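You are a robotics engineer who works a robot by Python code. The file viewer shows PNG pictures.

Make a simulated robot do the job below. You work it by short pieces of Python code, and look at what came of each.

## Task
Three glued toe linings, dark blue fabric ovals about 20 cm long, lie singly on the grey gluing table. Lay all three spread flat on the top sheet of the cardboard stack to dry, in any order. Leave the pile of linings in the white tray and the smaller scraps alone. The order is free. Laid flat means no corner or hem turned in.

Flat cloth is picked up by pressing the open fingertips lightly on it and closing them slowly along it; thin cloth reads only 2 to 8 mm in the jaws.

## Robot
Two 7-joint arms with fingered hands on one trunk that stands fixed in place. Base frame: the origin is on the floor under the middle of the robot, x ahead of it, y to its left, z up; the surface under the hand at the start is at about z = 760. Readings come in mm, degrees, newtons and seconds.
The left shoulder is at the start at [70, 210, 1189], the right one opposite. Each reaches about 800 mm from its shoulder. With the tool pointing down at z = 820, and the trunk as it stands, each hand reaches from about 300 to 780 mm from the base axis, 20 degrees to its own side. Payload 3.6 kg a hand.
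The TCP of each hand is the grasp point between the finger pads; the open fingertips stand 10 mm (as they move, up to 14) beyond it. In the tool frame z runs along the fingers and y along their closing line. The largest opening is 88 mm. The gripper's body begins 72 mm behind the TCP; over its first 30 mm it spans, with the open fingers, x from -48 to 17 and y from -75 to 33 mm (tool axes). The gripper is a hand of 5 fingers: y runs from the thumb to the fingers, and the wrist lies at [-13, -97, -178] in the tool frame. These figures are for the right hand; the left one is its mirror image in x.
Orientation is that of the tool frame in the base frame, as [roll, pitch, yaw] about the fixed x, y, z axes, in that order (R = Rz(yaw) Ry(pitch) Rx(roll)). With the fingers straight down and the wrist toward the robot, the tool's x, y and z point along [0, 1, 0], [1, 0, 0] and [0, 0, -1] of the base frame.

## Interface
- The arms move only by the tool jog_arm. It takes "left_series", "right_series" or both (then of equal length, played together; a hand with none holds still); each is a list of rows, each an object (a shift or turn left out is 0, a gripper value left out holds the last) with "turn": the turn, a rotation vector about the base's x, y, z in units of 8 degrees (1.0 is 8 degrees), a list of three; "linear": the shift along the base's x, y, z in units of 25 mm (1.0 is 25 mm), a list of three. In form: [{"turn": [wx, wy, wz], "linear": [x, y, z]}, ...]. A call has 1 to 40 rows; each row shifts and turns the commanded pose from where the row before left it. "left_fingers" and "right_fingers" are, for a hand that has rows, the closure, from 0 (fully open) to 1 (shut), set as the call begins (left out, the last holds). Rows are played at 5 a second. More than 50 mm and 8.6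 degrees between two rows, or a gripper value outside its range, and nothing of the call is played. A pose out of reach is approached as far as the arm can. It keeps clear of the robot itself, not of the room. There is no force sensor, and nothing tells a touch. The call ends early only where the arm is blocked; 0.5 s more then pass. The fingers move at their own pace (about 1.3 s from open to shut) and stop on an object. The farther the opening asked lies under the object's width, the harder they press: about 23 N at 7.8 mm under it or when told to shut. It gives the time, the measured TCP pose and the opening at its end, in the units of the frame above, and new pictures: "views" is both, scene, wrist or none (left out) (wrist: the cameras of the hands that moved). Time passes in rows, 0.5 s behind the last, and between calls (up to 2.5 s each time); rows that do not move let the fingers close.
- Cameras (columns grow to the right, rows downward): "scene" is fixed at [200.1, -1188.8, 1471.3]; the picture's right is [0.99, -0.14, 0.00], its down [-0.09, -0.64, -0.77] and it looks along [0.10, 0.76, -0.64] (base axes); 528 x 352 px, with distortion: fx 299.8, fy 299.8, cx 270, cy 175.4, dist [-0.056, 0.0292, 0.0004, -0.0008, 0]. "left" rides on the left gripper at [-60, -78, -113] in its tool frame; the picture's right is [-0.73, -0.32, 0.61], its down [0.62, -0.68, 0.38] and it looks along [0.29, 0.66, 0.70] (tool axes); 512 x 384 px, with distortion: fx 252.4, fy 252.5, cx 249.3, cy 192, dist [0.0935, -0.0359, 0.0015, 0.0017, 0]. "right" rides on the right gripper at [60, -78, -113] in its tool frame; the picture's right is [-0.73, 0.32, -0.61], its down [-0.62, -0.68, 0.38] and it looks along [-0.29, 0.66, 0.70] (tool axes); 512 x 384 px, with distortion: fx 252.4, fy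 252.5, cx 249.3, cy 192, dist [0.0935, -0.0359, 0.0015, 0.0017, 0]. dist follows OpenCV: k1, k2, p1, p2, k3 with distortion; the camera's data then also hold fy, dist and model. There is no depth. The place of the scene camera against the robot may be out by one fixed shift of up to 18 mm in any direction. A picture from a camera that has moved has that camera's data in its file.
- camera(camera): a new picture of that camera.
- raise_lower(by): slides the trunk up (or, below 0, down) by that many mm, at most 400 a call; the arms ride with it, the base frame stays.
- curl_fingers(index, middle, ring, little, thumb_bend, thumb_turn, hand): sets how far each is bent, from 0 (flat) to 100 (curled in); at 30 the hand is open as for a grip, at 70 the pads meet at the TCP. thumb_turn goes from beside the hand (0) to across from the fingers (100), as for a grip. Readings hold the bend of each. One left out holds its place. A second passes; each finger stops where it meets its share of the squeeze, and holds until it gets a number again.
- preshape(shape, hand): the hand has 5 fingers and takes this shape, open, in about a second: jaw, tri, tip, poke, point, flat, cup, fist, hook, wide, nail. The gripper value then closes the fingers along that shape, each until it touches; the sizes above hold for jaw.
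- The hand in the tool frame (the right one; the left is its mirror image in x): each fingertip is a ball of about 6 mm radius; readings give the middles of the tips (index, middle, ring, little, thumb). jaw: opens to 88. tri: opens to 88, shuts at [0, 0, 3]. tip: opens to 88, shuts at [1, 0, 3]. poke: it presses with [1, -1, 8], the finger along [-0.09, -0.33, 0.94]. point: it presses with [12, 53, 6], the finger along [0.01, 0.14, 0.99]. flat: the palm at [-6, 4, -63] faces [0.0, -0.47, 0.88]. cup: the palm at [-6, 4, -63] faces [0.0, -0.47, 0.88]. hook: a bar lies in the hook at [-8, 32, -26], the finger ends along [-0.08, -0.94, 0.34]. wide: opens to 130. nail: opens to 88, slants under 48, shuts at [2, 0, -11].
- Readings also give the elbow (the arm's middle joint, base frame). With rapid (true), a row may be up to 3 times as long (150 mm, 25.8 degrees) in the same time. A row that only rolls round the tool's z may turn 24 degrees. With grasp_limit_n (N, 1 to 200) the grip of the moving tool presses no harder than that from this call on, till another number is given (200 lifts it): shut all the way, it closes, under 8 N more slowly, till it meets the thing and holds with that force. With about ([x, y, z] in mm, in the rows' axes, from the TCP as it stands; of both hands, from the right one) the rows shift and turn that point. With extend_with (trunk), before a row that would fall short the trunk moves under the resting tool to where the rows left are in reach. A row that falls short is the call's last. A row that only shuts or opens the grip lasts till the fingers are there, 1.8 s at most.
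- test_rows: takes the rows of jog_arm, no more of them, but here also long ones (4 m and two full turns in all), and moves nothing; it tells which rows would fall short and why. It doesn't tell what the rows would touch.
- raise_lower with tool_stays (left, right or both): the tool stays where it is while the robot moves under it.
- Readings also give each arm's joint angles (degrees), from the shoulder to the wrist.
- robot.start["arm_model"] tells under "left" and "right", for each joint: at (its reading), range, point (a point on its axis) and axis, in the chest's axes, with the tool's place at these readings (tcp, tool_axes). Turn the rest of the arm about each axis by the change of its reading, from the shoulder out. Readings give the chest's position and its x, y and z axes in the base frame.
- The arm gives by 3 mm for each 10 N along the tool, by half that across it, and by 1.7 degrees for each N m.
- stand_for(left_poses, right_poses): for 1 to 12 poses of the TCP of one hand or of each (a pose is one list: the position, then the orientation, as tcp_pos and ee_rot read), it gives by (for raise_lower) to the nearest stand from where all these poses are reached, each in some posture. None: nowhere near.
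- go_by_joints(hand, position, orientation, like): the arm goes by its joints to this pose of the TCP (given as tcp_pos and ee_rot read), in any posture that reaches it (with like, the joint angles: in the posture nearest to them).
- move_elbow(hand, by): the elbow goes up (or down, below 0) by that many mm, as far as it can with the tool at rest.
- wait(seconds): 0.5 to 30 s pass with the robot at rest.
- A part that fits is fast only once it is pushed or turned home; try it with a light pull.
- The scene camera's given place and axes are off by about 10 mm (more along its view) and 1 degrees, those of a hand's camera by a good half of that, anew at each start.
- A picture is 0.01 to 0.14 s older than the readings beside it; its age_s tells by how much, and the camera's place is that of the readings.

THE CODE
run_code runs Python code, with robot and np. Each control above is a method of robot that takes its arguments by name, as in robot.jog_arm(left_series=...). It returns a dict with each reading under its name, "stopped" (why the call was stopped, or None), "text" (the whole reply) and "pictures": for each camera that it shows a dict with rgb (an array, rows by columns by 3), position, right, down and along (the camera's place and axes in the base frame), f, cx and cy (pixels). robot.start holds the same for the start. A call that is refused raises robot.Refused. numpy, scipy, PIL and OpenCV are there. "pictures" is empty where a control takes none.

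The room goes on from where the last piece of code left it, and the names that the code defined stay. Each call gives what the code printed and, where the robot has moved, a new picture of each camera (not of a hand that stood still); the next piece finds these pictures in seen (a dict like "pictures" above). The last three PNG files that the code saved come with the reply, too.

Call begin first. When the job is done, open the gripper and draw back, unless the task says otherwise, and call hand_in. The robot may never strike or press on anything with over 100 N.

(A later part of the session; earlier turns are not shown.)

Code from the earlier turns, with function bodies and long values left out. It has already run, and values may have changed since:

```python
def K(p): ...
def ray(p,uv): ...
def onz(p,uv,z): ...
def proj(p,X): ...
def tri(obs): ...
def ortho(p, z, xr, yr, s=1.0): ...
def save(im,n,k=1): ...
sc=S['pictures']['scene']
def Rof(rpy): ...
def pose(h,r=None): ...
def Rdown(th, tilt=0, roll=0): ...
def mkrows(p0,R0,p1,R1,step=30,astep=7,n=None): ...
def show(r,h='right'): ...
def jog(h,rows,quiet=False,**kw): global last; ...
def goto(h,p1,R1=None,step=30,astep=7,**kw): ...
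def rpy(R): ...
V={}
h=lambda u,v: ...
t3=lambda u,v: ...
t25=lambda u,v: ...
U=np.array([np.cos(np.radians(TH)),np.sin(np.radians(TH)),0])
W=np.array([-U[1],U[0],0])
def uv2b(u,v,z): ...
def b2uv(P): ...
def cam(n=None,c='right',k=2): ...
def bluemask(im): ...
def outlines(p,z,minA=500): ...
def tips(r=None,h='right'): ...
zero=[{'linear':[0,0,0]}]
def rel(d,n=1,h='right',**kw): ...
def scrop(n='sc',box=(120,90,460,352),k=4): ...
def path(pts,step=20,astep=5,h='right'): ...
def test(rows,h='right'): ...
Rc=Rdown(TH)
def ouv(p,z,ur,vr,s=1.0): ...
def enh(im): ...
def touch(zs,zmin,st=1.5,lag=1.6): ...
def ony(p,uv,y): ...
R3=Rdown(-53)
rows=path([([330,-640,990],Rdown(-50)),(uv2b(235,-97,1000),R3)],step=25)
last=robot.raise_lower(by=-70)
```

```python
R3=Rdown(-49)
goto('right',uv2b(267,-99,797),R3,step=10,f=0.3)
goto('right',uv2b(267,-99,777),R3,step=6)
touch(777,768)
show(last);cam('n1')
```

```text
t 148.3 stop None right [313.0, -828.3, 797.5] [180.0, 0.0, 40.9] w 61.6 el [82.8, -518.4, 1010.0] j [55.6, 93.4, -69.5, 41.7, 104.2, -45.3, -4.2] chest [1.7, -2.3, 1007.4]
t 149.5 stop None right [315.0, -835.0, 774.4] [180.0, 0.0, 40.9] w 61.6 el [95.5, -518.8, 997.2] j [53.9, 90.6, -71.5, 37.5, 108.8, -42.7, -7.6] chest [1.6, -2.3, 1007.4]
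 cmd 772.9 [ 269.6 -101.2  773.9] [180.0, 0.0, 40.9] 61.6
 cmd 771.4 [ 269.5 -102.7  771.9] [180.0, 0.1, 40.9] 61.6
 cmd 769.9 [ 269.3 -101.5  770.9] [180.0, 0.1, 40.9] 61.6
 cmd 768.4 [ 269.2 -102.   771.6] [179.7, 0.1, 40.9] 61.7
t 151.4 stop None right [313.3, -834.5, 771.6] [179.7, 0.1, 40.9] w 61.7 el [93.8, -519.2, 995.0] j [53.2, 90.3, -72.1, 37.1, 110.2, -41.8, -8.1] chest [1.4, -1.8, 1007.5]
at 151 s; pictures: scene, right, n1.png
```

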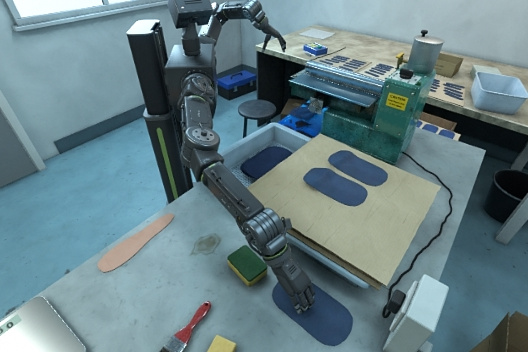

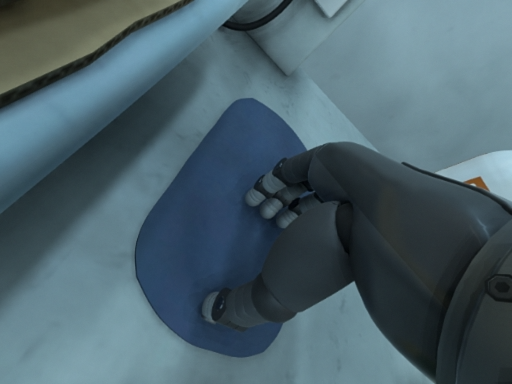

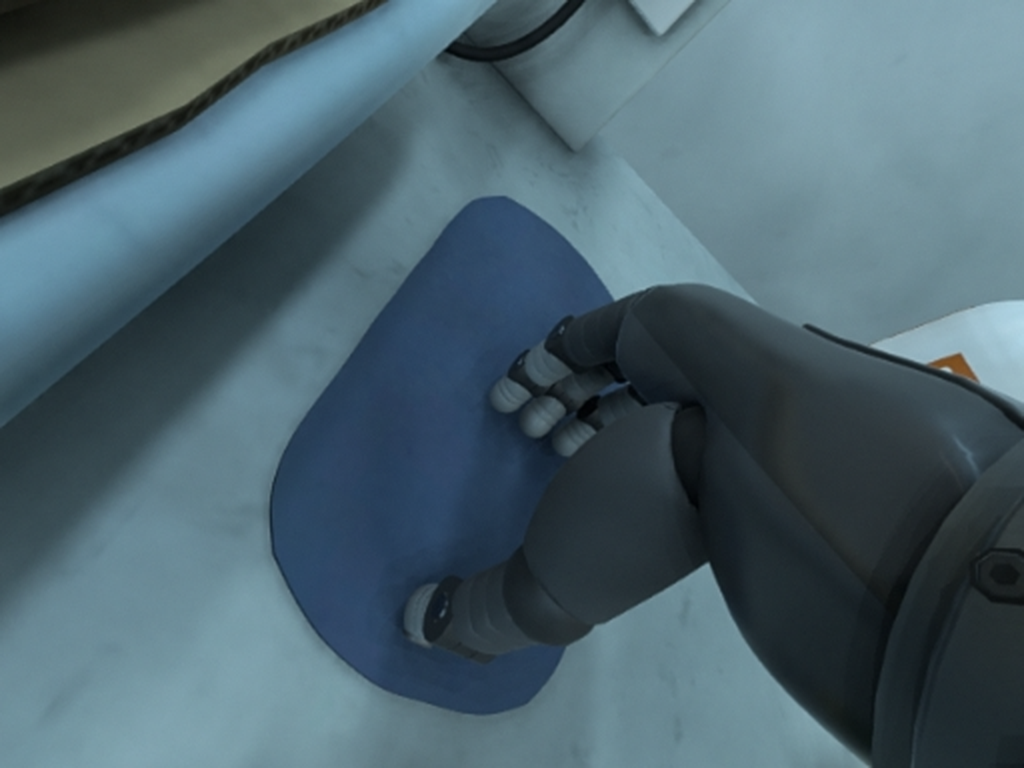

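```python
for f in (0.5,0.75):
    r=jog('right',zero*2,f=f,quiet=True,grasp_limit_n=7);print(r['right_width'],r['right_fingertips'],r['right_tcp_pos'])
r=jog('right',zero*6,f=1.0,quiet=True);print(r['right_width'],r['right_fingertips'],r['right_tcp_pos'])
cam('n2')
r=rel([0,0,2]);r=jog('right',zero*3,quiet=True);print(r['right_width'])
r=rel([0,0,2]);
r=rel(np.array([0,0,40])-15*U,5)
cam('n3')
```

```text
42.2 [[5.6, 27.0, 2.7], [-8.8, 28.0, 3.1], [-23.2, 24.7, 0.6], [-36.0, 26.4, -10.0], [-0.1, -25.3, 3.2]] [313.4, -834.2, 771.7]
20.2 [[5.4, 13.2, 2.9], [-9.3, 14.9, 1.5], [-23.5, 12.8, 1.7], [-36.2, 13.4, -10.0], [1.5, -9.4, 0.1]] [313.5, -834.4, 771.2]
12.9 [[5.2, 7.9, 3.0], [-9.2, 8.8, 2.0], [-22.6, 7.2, 0.2], [-34.8, 7.9, -10.5], [1.7, -5.9, 0.2]] [312.4, -834.3, 770.5]
t 155.7 stop None right [314.3, -834.6, 772.6] [-180.0, 0.2, 41.0] w 10.1 el [99.7, -518.3, 1000.6] j [53.4, 90.2, -71.8, 37.0, 109.7, -42.3, -8.1] chest [1.9, -1.4, 1006.7]
5.4
t 157.3 stop None right [313.8, -834.3, 773.5] [-180.0, 0.1, 41.0] w 5.4 el [96.4, -517.9, 1000.4] j [53.5, 90.5, -71.6, 37.4, 109.2, -42.5, -7.7] chest [0.3, -1.2, 1005.3]
t 158.7 stop None right [304.3, -822.5, 814.7] [-180.0, 0.2, 41.0] w 5.4 el [62.1, -517.4, 1024.4] j [53.9, 98.0, -68.5, 48.5, 103.2, -45.4, -0.4] chest [0.1, -1.2, 1005.3]
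at 159 s; pictures: scene, right, n2.png, n3.png
```

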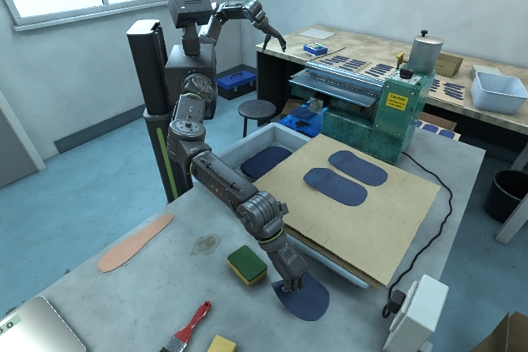

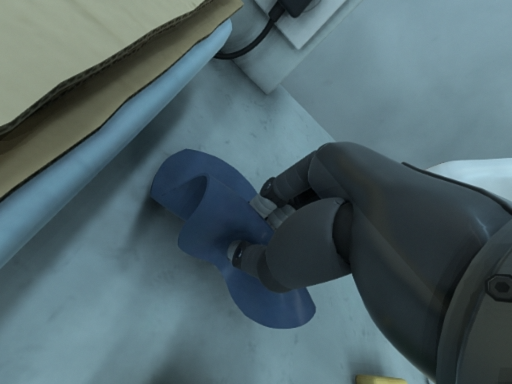

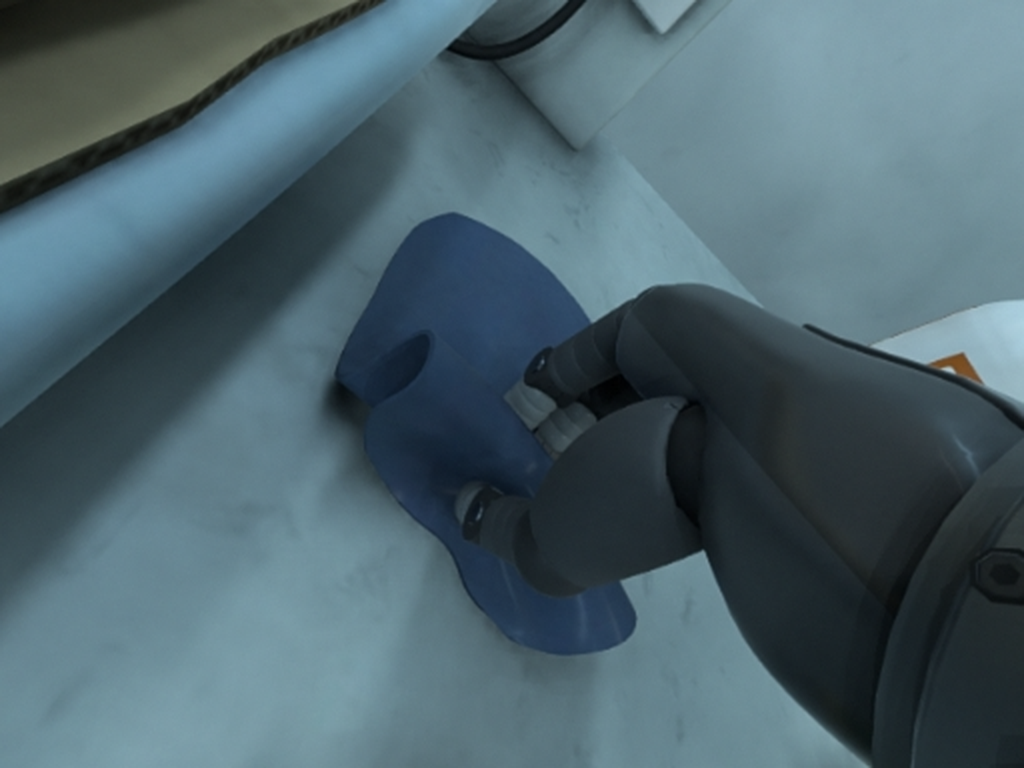

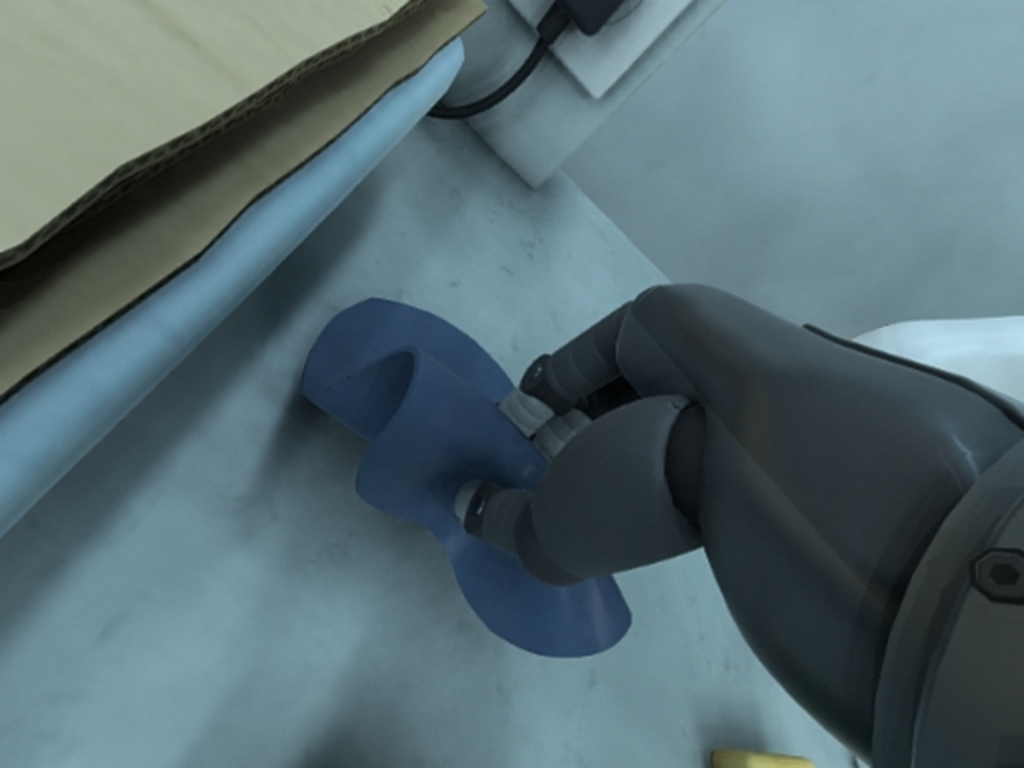

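```python
rel(np.array([0,0,15])-10*U-5*W,2)
last=robot.raise_lower(by=80);show(last)
last=robot.raise_lower(by=90);show(last)
rows=path([(uv2b(270,93,1000),Rc)],step=18)
if test(rows): jog('right',rows)
scrop(box=(200,60,480,320))
```

```text
t 159.8 stop None right [292.5, -819.3, 829.3] [179.9, 0.1, 41.0] w 5.4 el [48.4, -517.3, 1034.1] j [53.9, 101.5, -68.4, 52.4, 103.3, -46.0, 0.8] chest [0.2, -1.3, 1005.3]
t 161.3 stop None right [294.8, -818.1, 909.1] [-180.0, 0.2, 41.0] w 5.4 el [50.4, -516.5, 1114.5] j [53.7, 101.5, -67.6, 52.3, 103.0, -46.6, 0.8] chest [1.6, -1.7, 1083.0]
t 163.1 stop None right [294.1, -820.0, 998.1] [-180.0, 0.1, 41.0] w 5.4 el [47.4, -513.9, 1206.0] j [54.6, 101.4, -68.5, 52.4, 102.8, -46.4, 0.9] chest [1.8, -1.0, 1175.2]
12 every row is in reach
t 166.0 stop None right [455.3, -701.6, 1003.4] [-179.8, -0.2, 43.7] w 5.4 el [113.9, -515.9, 1167.7] j [54.7, 87.2, -50.8, 68.4, 69.1, -60.3, 31.1] chest [1.7, -0.8, 1175.9]
at 166 s; pictures: scene, right, left, sc.png
```

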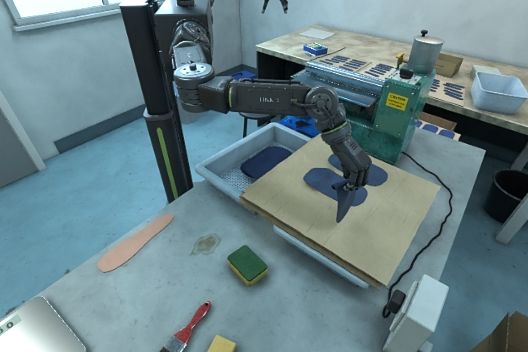

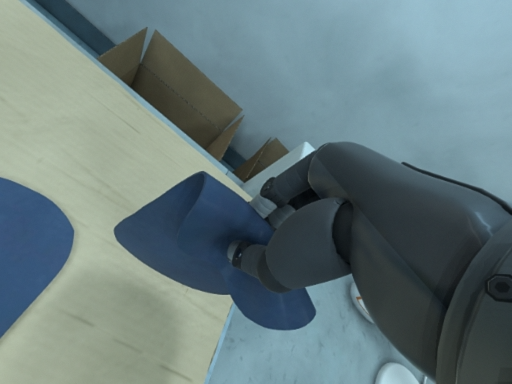

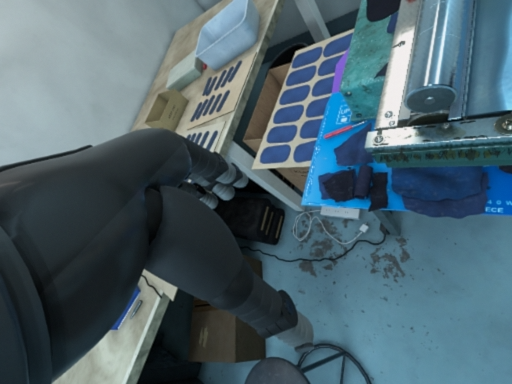

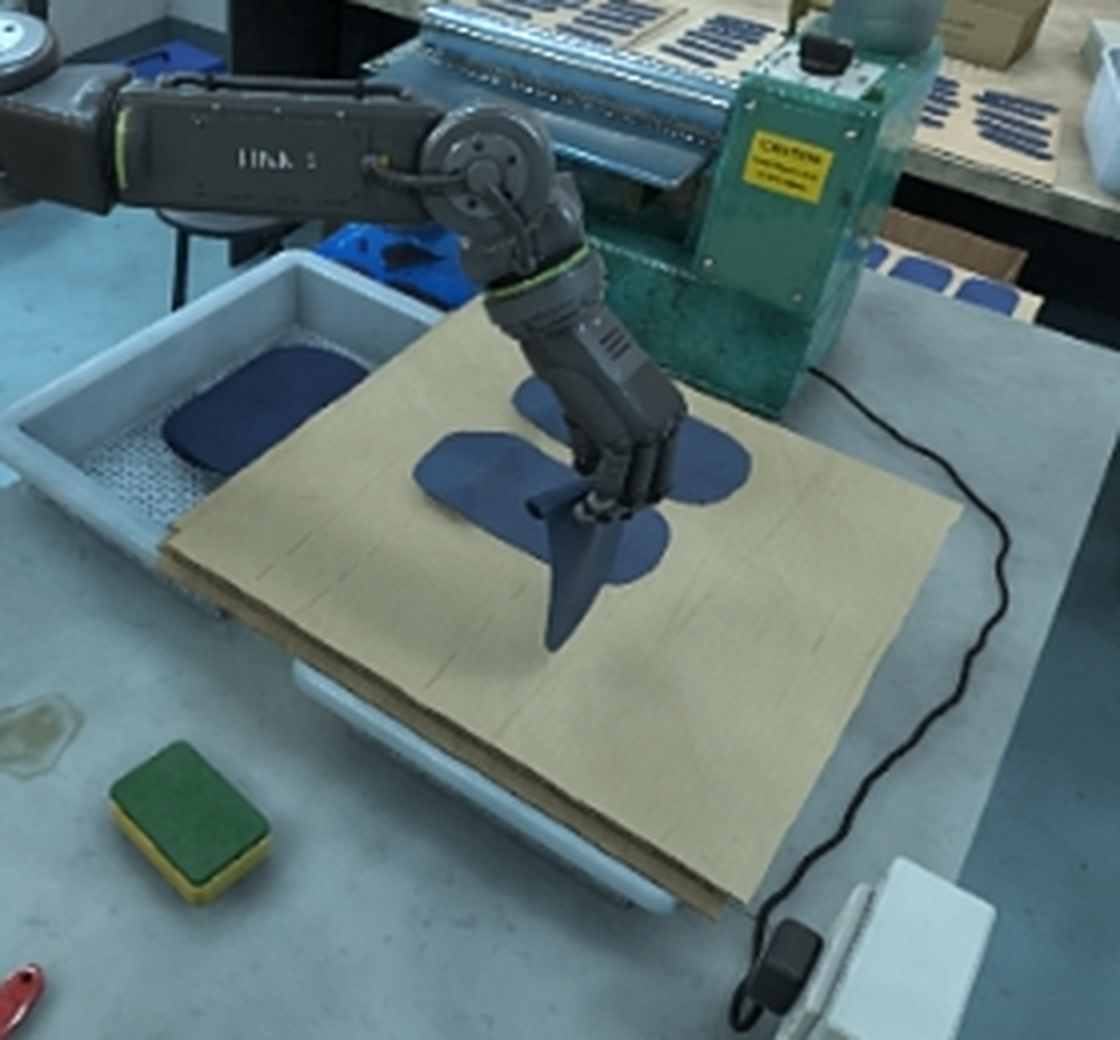

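```python
Rd=Rdown(-48)
rows=path([(uv2b(290,84,988),Rd),(uv2b(285,84,976),Rd),(uv2b(255,84,961),Rd),(uv2b(225,84,945),Rd)],step=8)
if test(rows):
    jog('right',rows); scrop('s1',box=(260,110,420,270),k=6)
```

```text
16 every row is in reach
t 169.7 stop None right [418.5, -672.6, 944.0] [179.7, 0.0, 41.8] w 5.4 el [70.4, -516.1, 1194.6] j [43.9, 96.9, -59.5, 83.8, 68.1, -47.1, 50.0] chest [1.4, -0.6, 1175.9]
at 170 s; pictures: scene, right, s1.png
```

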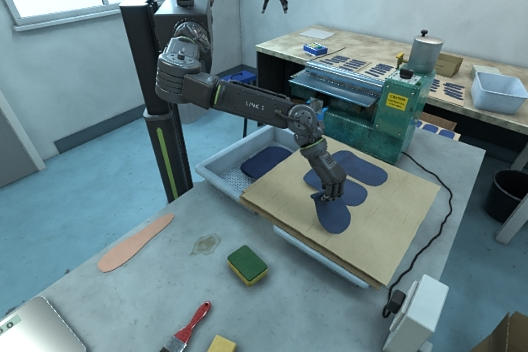

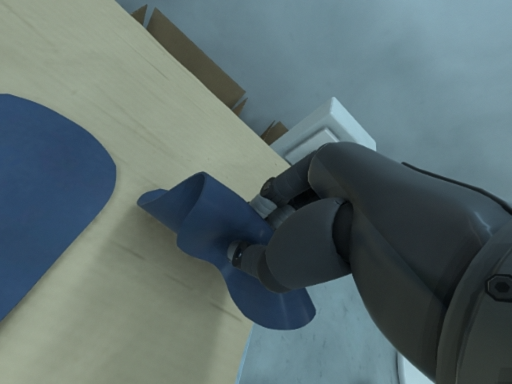

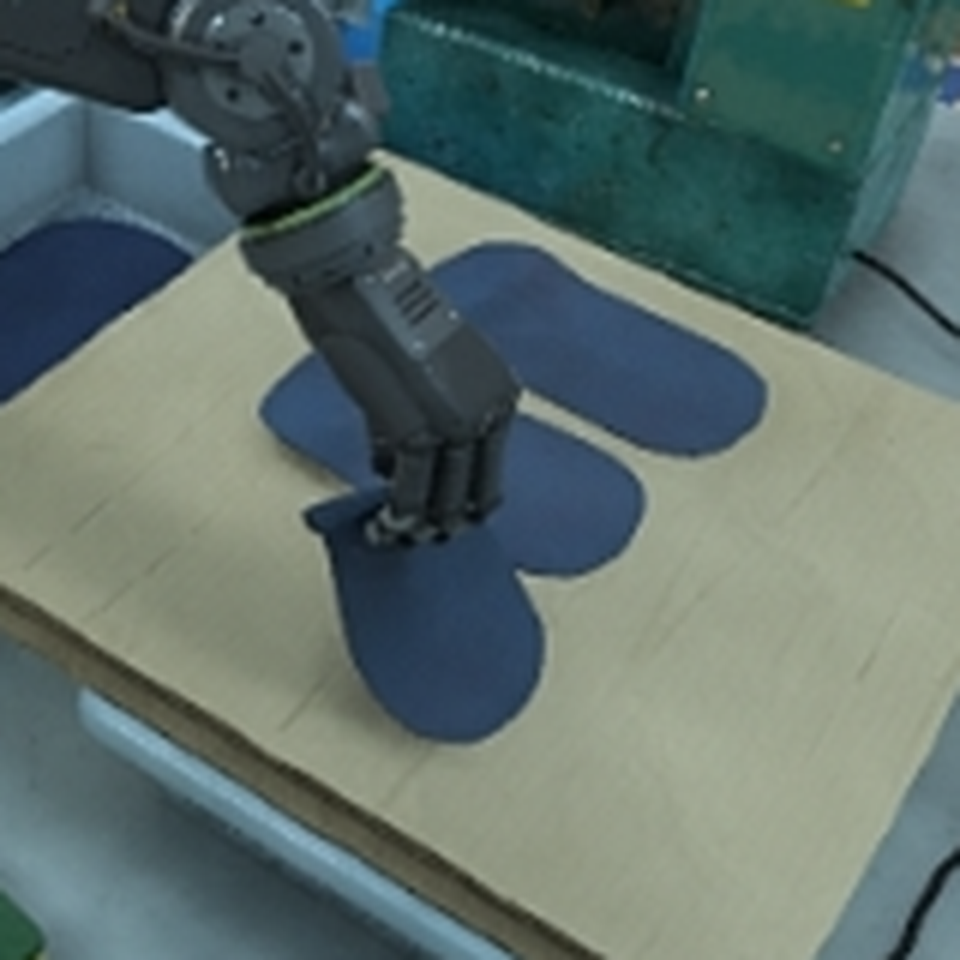

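```python
rows=path([(uv2b(182,84,914),Rd),(uv2b(152,84,886),Rd),(uv2b(138,84,871),Rd)],step=8)
if test(rows):
    jog('right',rows); cam('p0'); save(ouv(V['p0'],851,(40,330),(-30,290),2.5),'o.png'); scrop('s1',box=(260,130,400,270),k=6)
```

```text
16 every row is in reach
t 173.3 stop None right [356.7, -612.1, 869.7] [-179.7, 0.0, 42.1] w 5.4 el [46.8, -512.1, 1218.7] j [39.0, 104.5, -74.7, 103.1, 47.3, -36.5, 81.3] chest [1.3, -0.5, 1175.9]
at 173 s; pictures: scene, right, p0.png, o.png, s1.png
```

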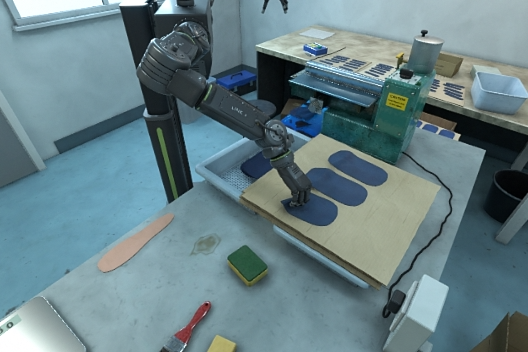

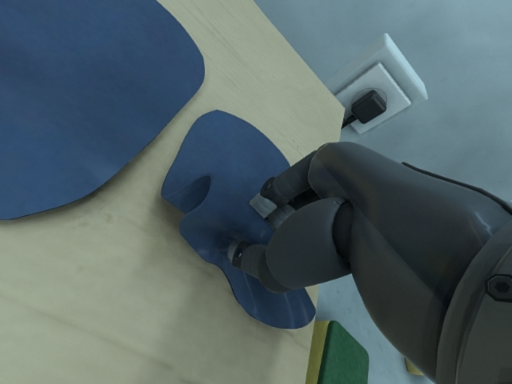

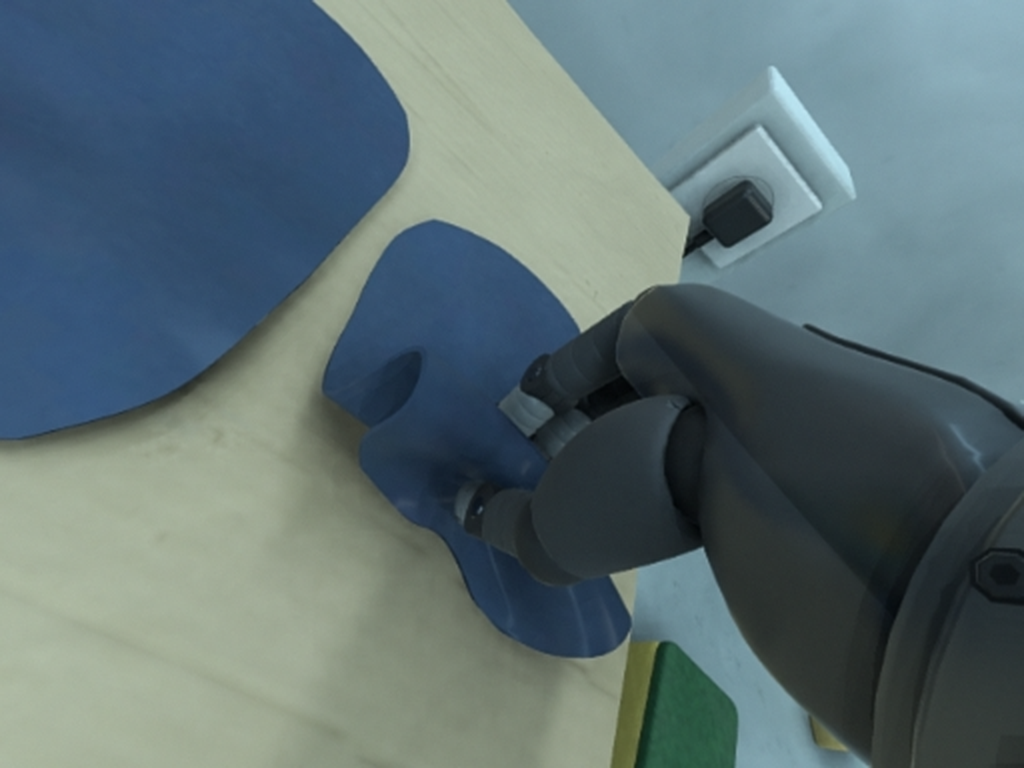

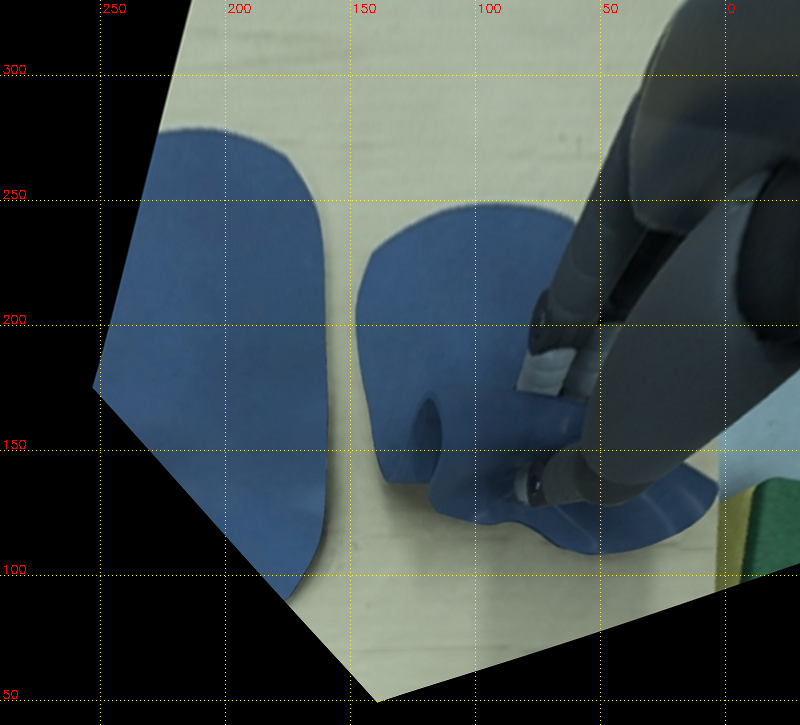

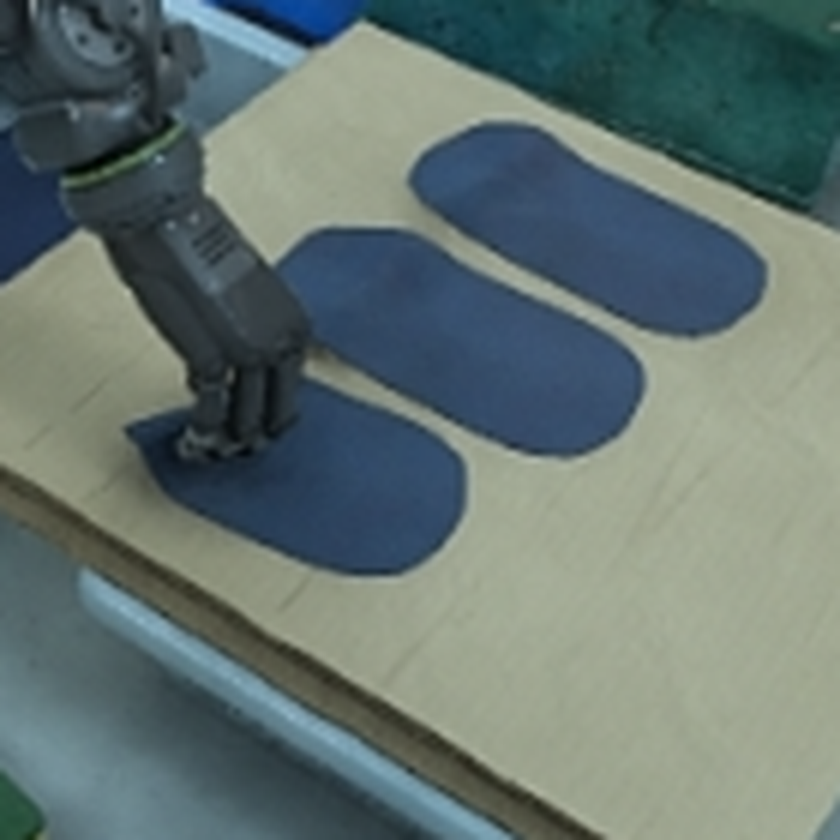

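```python
Re=Rdown(-52)
goto('right',uv2b(130,84,866),Re,step=2.5)
for f in (0.7,0.45,0.25):
    r=jog('right',zero*2,f=f,quiet=True)
    print(f,r['right_width'],r['right_fingertips'],r['right_tcp_pos'])
cam('p2')
rel([0,0,25],4)
goto('right',uv2b(40,100,970),Rc,step=15); cam('p3')
outlines(V['p3'],851); scrop('s1',box=(230,120,450,300),k=6)
```

```text
t 174.4 stop None right [351.9, -602.3, 867.4] [-180.0, 0.0, 38.1] w 5.4 el [45.1, -518.7, 1217.0] j [39.7, 104.5, -75.5, 105.8, 44.0, -40.7, 88.1] chest [1.2, -0.4, 1175.9]
0.7 24.9 [[5.3, 19.1, 3.5], [-8.4, 19.4, 3.2], [-22.6, 19.4, 0.3], [-35.4, 21.2, -10.3], [0.3, -20.0, 2.5]] [351.7, -602.4, 867.2]
0.45 47.8 [[5.0, 30.3, 2.9], [-9.2, 30.1, 2.9], [-23.1, 29.6, 0.3], [-36.1, 32.3, -9.7], [-0.3, -31.2, 2.9]] [351.8, -602.4, 867.2]
0.25 67.7 [[4.9, 37.7, 4.5], [-9.0, 38.7, 2.5], [-22.7, 38.8, 0.5], [-34.7, 37.4, -11.3], [0.5, -39.9, 2.7]] [351.8, -602.4, 867.1]
t 178.8 stop None right [351.9, -604.0, 891.6] [-180.0, 0.1, 38.1] w 67.8 el [36.3, -511.1, 1229.3] j [40.1, 107.0, -72.7, 107.4, 48.3, -42.2, 84.2] chest [1.2, -0.4, 1175.9]
t 180.8 stop None right [301.3, -530.2, 970.2] [179.4, 0.1, 43.3] w 67.8 el [-30.9, -477.0, 1287.6] j [44.8, 124.9, -70.0, 131.4, 52.4, -46.3, 83.6] chest [1.1, 0.1, 1174.0]
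c(381,-630) ang -41.5 len 193 wid 105 area 15944 | u 76..269 v 30..135
c(480,-551) ang -45.8 len 193 wid 107 area 18335 | u 82..275 v 160..267
c(568,-497) ang -48.5 len 180 wid 71 area 8799 | u 107..288 v 283..357
at 181 s; pictures: scene, right, p2.png, p3.png, s1.png
```

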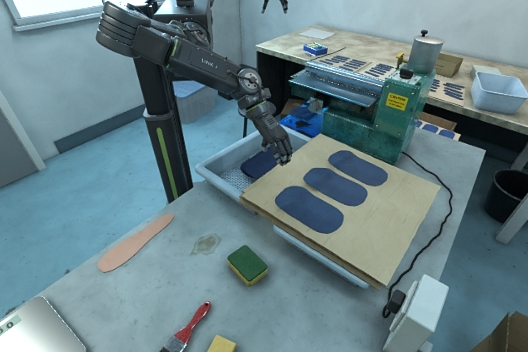

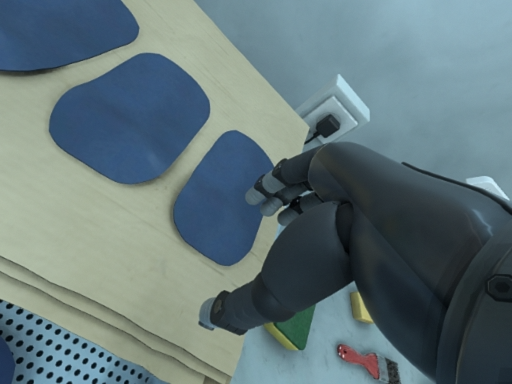

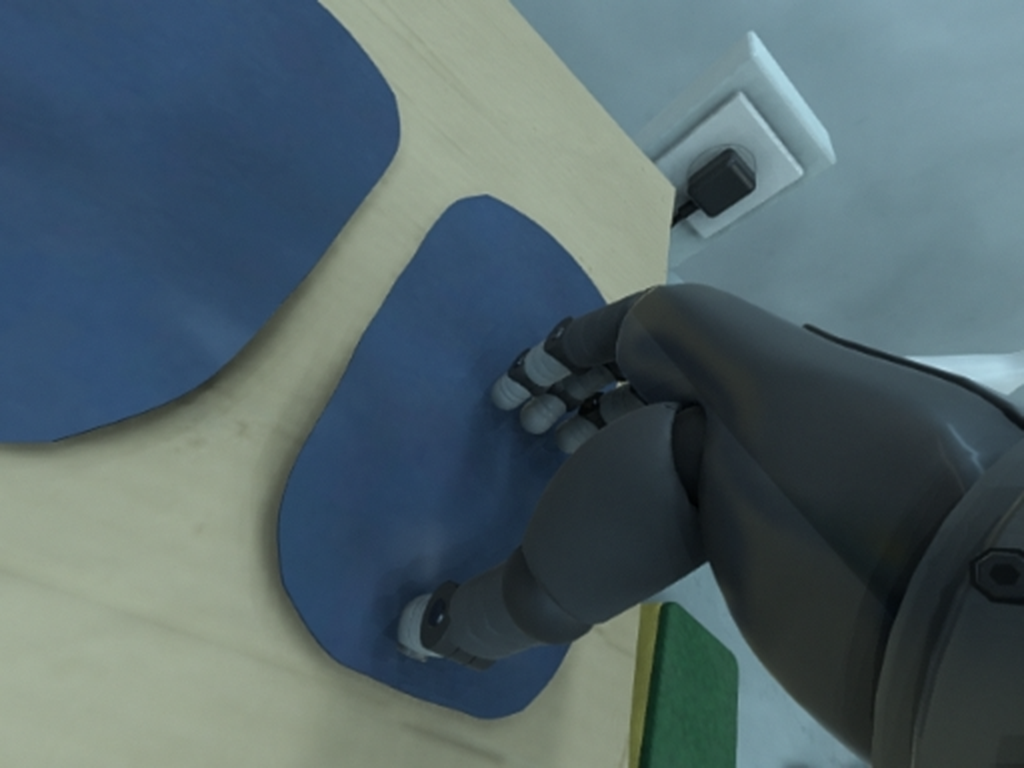

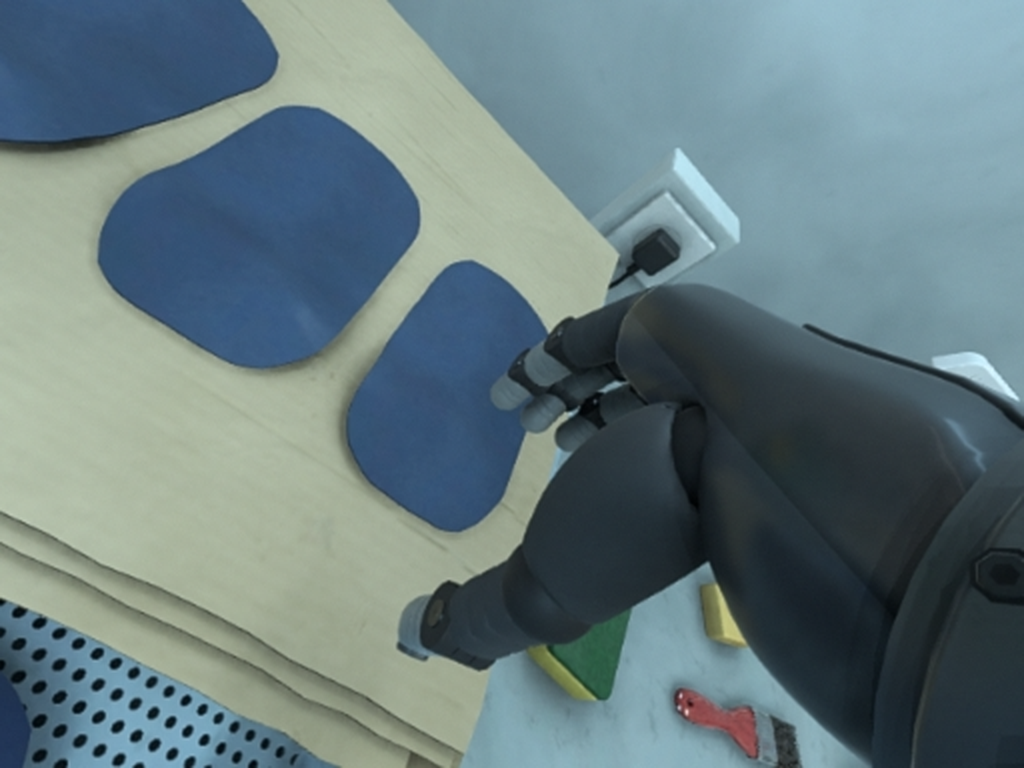

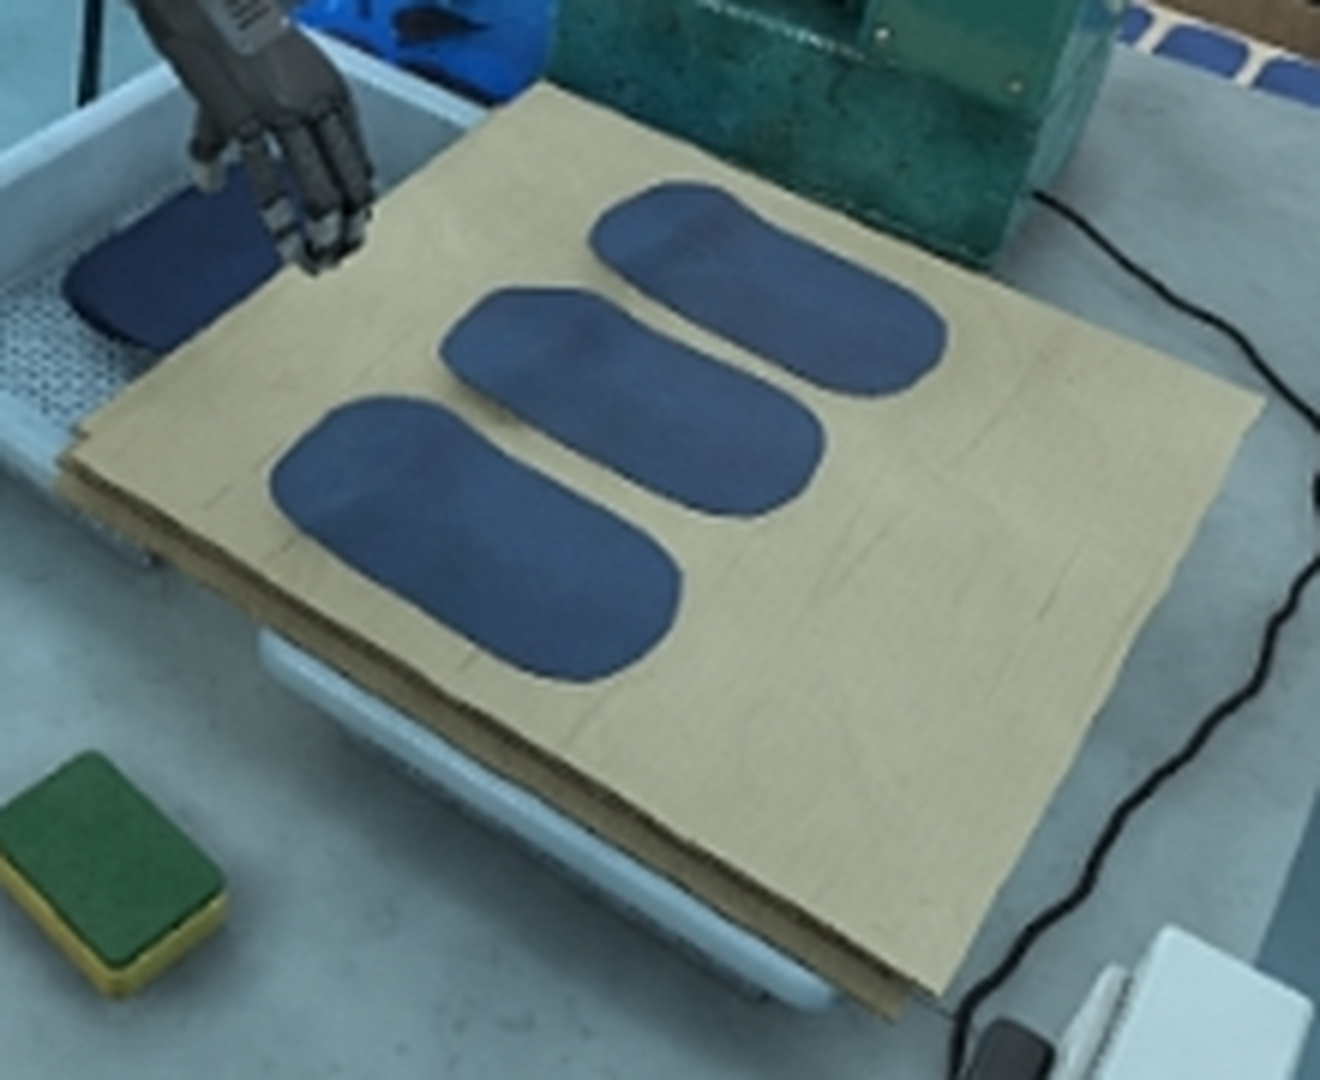

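```python
goto('right',uv2b(40,130,1010),Rc,step=20); cam('q0')
goto('right',uv2b(10,200,890),Rc,step=20); cam('q1')
s=V['s1']
save(np.hstack([ouv(v,z,(30,330),(-10,440),1.6) for v,z in ((V['q0'],851),(s,843))]),'o.png')
```

```text
t 181.8 stop None right [324.0, -506.1, 1010.0] [-179.6, 0.0, 43.6] w 67.8 el [-22.6, -478.3, 1292.3] j [43.4, 124.3, -58.0, 132.4, 63.4, -53.7, 79.2] chest [1.5, -0.1, 1174.0]
t 183.9 stop None right [355.7, -440.5, 889.8] [-179.9, -0.2, 43.7] w 67.8 el [57.2, -514.9, 1207.9] j [36.8, 101.4, -66.5, 134.2, 34.4, -65.4, 103.4] chest [2.3, 0.5, 1174.3]
at 184 s; pictures: scene, right, q0.png, q1.png, o.png
```

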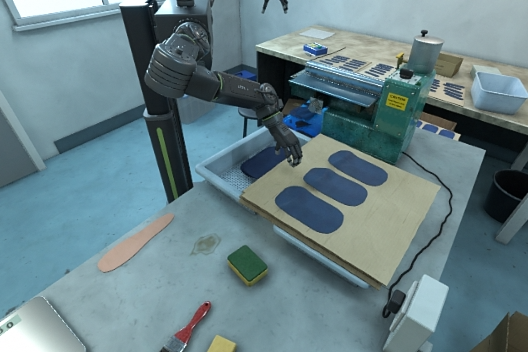

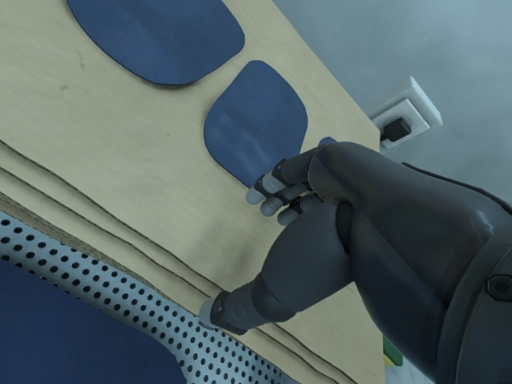

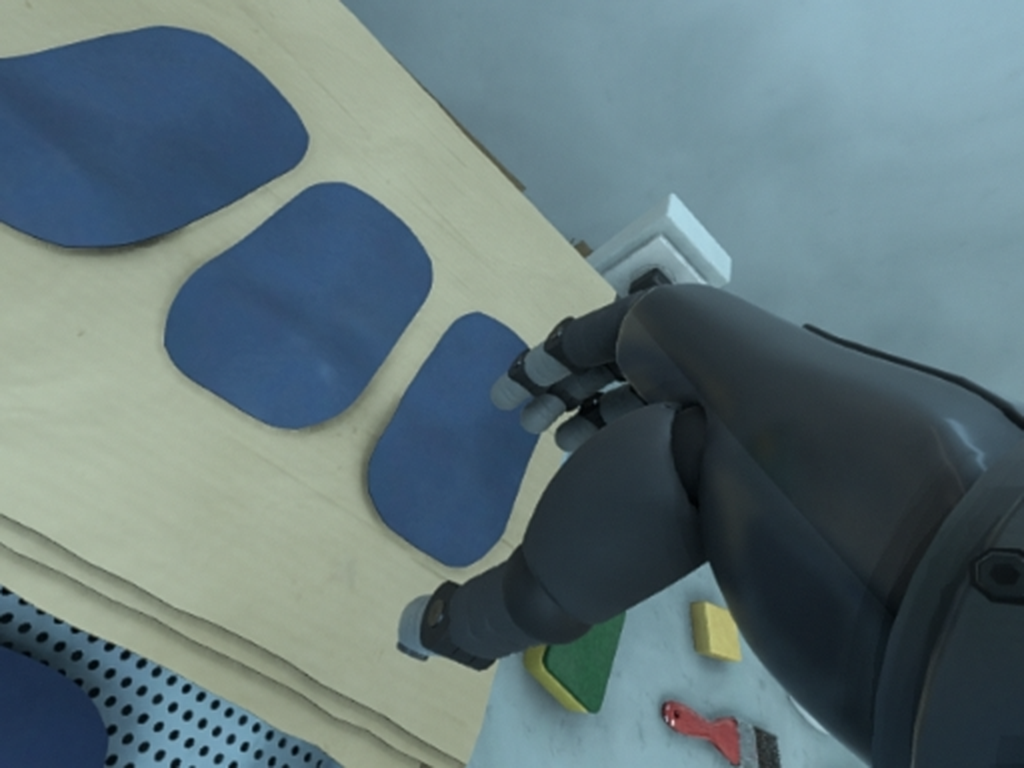

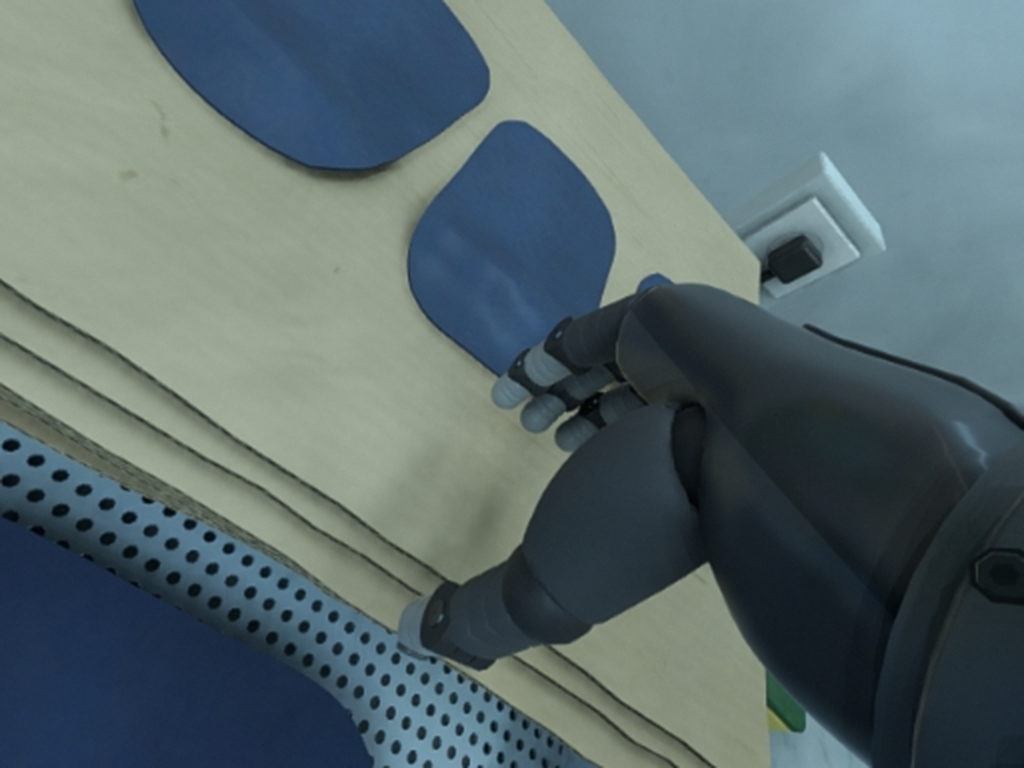

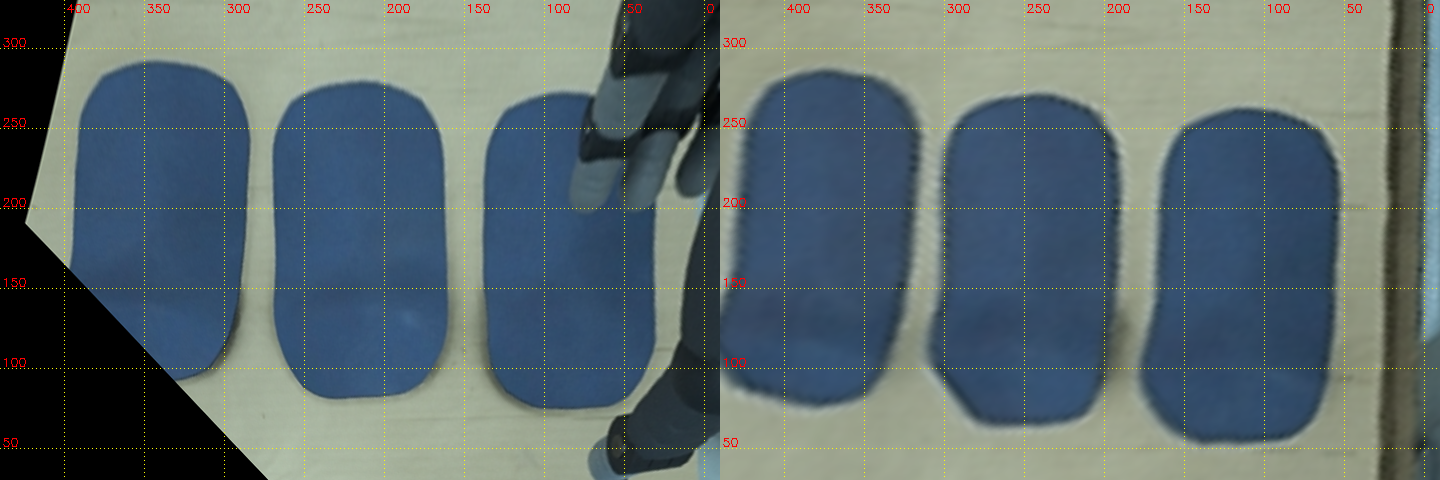

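```python
def pat(u,v,zc=863.0,hold=4):
    goto('right',uv2b(u,v,886),Rc,step=20,quiet=True)
    goto('right',uv2b(u,v,869),Rc,step=6,quiet=True)
    z=last['right_tcp_pos'][2]
    r=rel([0,0,zc-z],2,quiet=True)
    print('pat',u,v,b2uv(r['right_tcp_pos']),r['right_ee_rot'],r['right_width'])
    robot.wait(seconds=hold)
    rel([0,0,24],3,quiet=True)
goto('right',uv2b(60,130,900),Rc,step=20,f=1.0)
pat(110,123)
goto('right',uv2b(40,100,970),Rc,step=15); cam('r0')
s2=scrop('s2',box=(230,120,450,300),k=6)
save(np.hstack([ouv(v,843,(30,330),(20,470),1.6) for v in (s,s2)]),'o.png')
```

```text
t 185.4 stop None right [337.6, -523.0, 902.0] [179.9, 0.2, 43.3] w 28.7 el [24.5, -506.5, 1253.2] j [35.5, 111.6, -69.3, 125.0, 39.3, -47.7, 95.9] chest [1.9, 0.5, 1174.3]
pat 110 123 [110.4 122.3 864.3] [-179.7, 0.1, 43.5] 0.1
t 196.3 stop None right [302.2, -527.9, 970.9] [179.8, -0.2, 43.4] w 0.1 el [-20.5, -474.5, 1304.6] j [39.1, 126.2, -67.2, 131.3, 52.2, -43.2, 86.4] chest [0.8, 0.6, 1174.2]
at 197 s; pictures: scene, right, r0.png, s2.png, o.png
```

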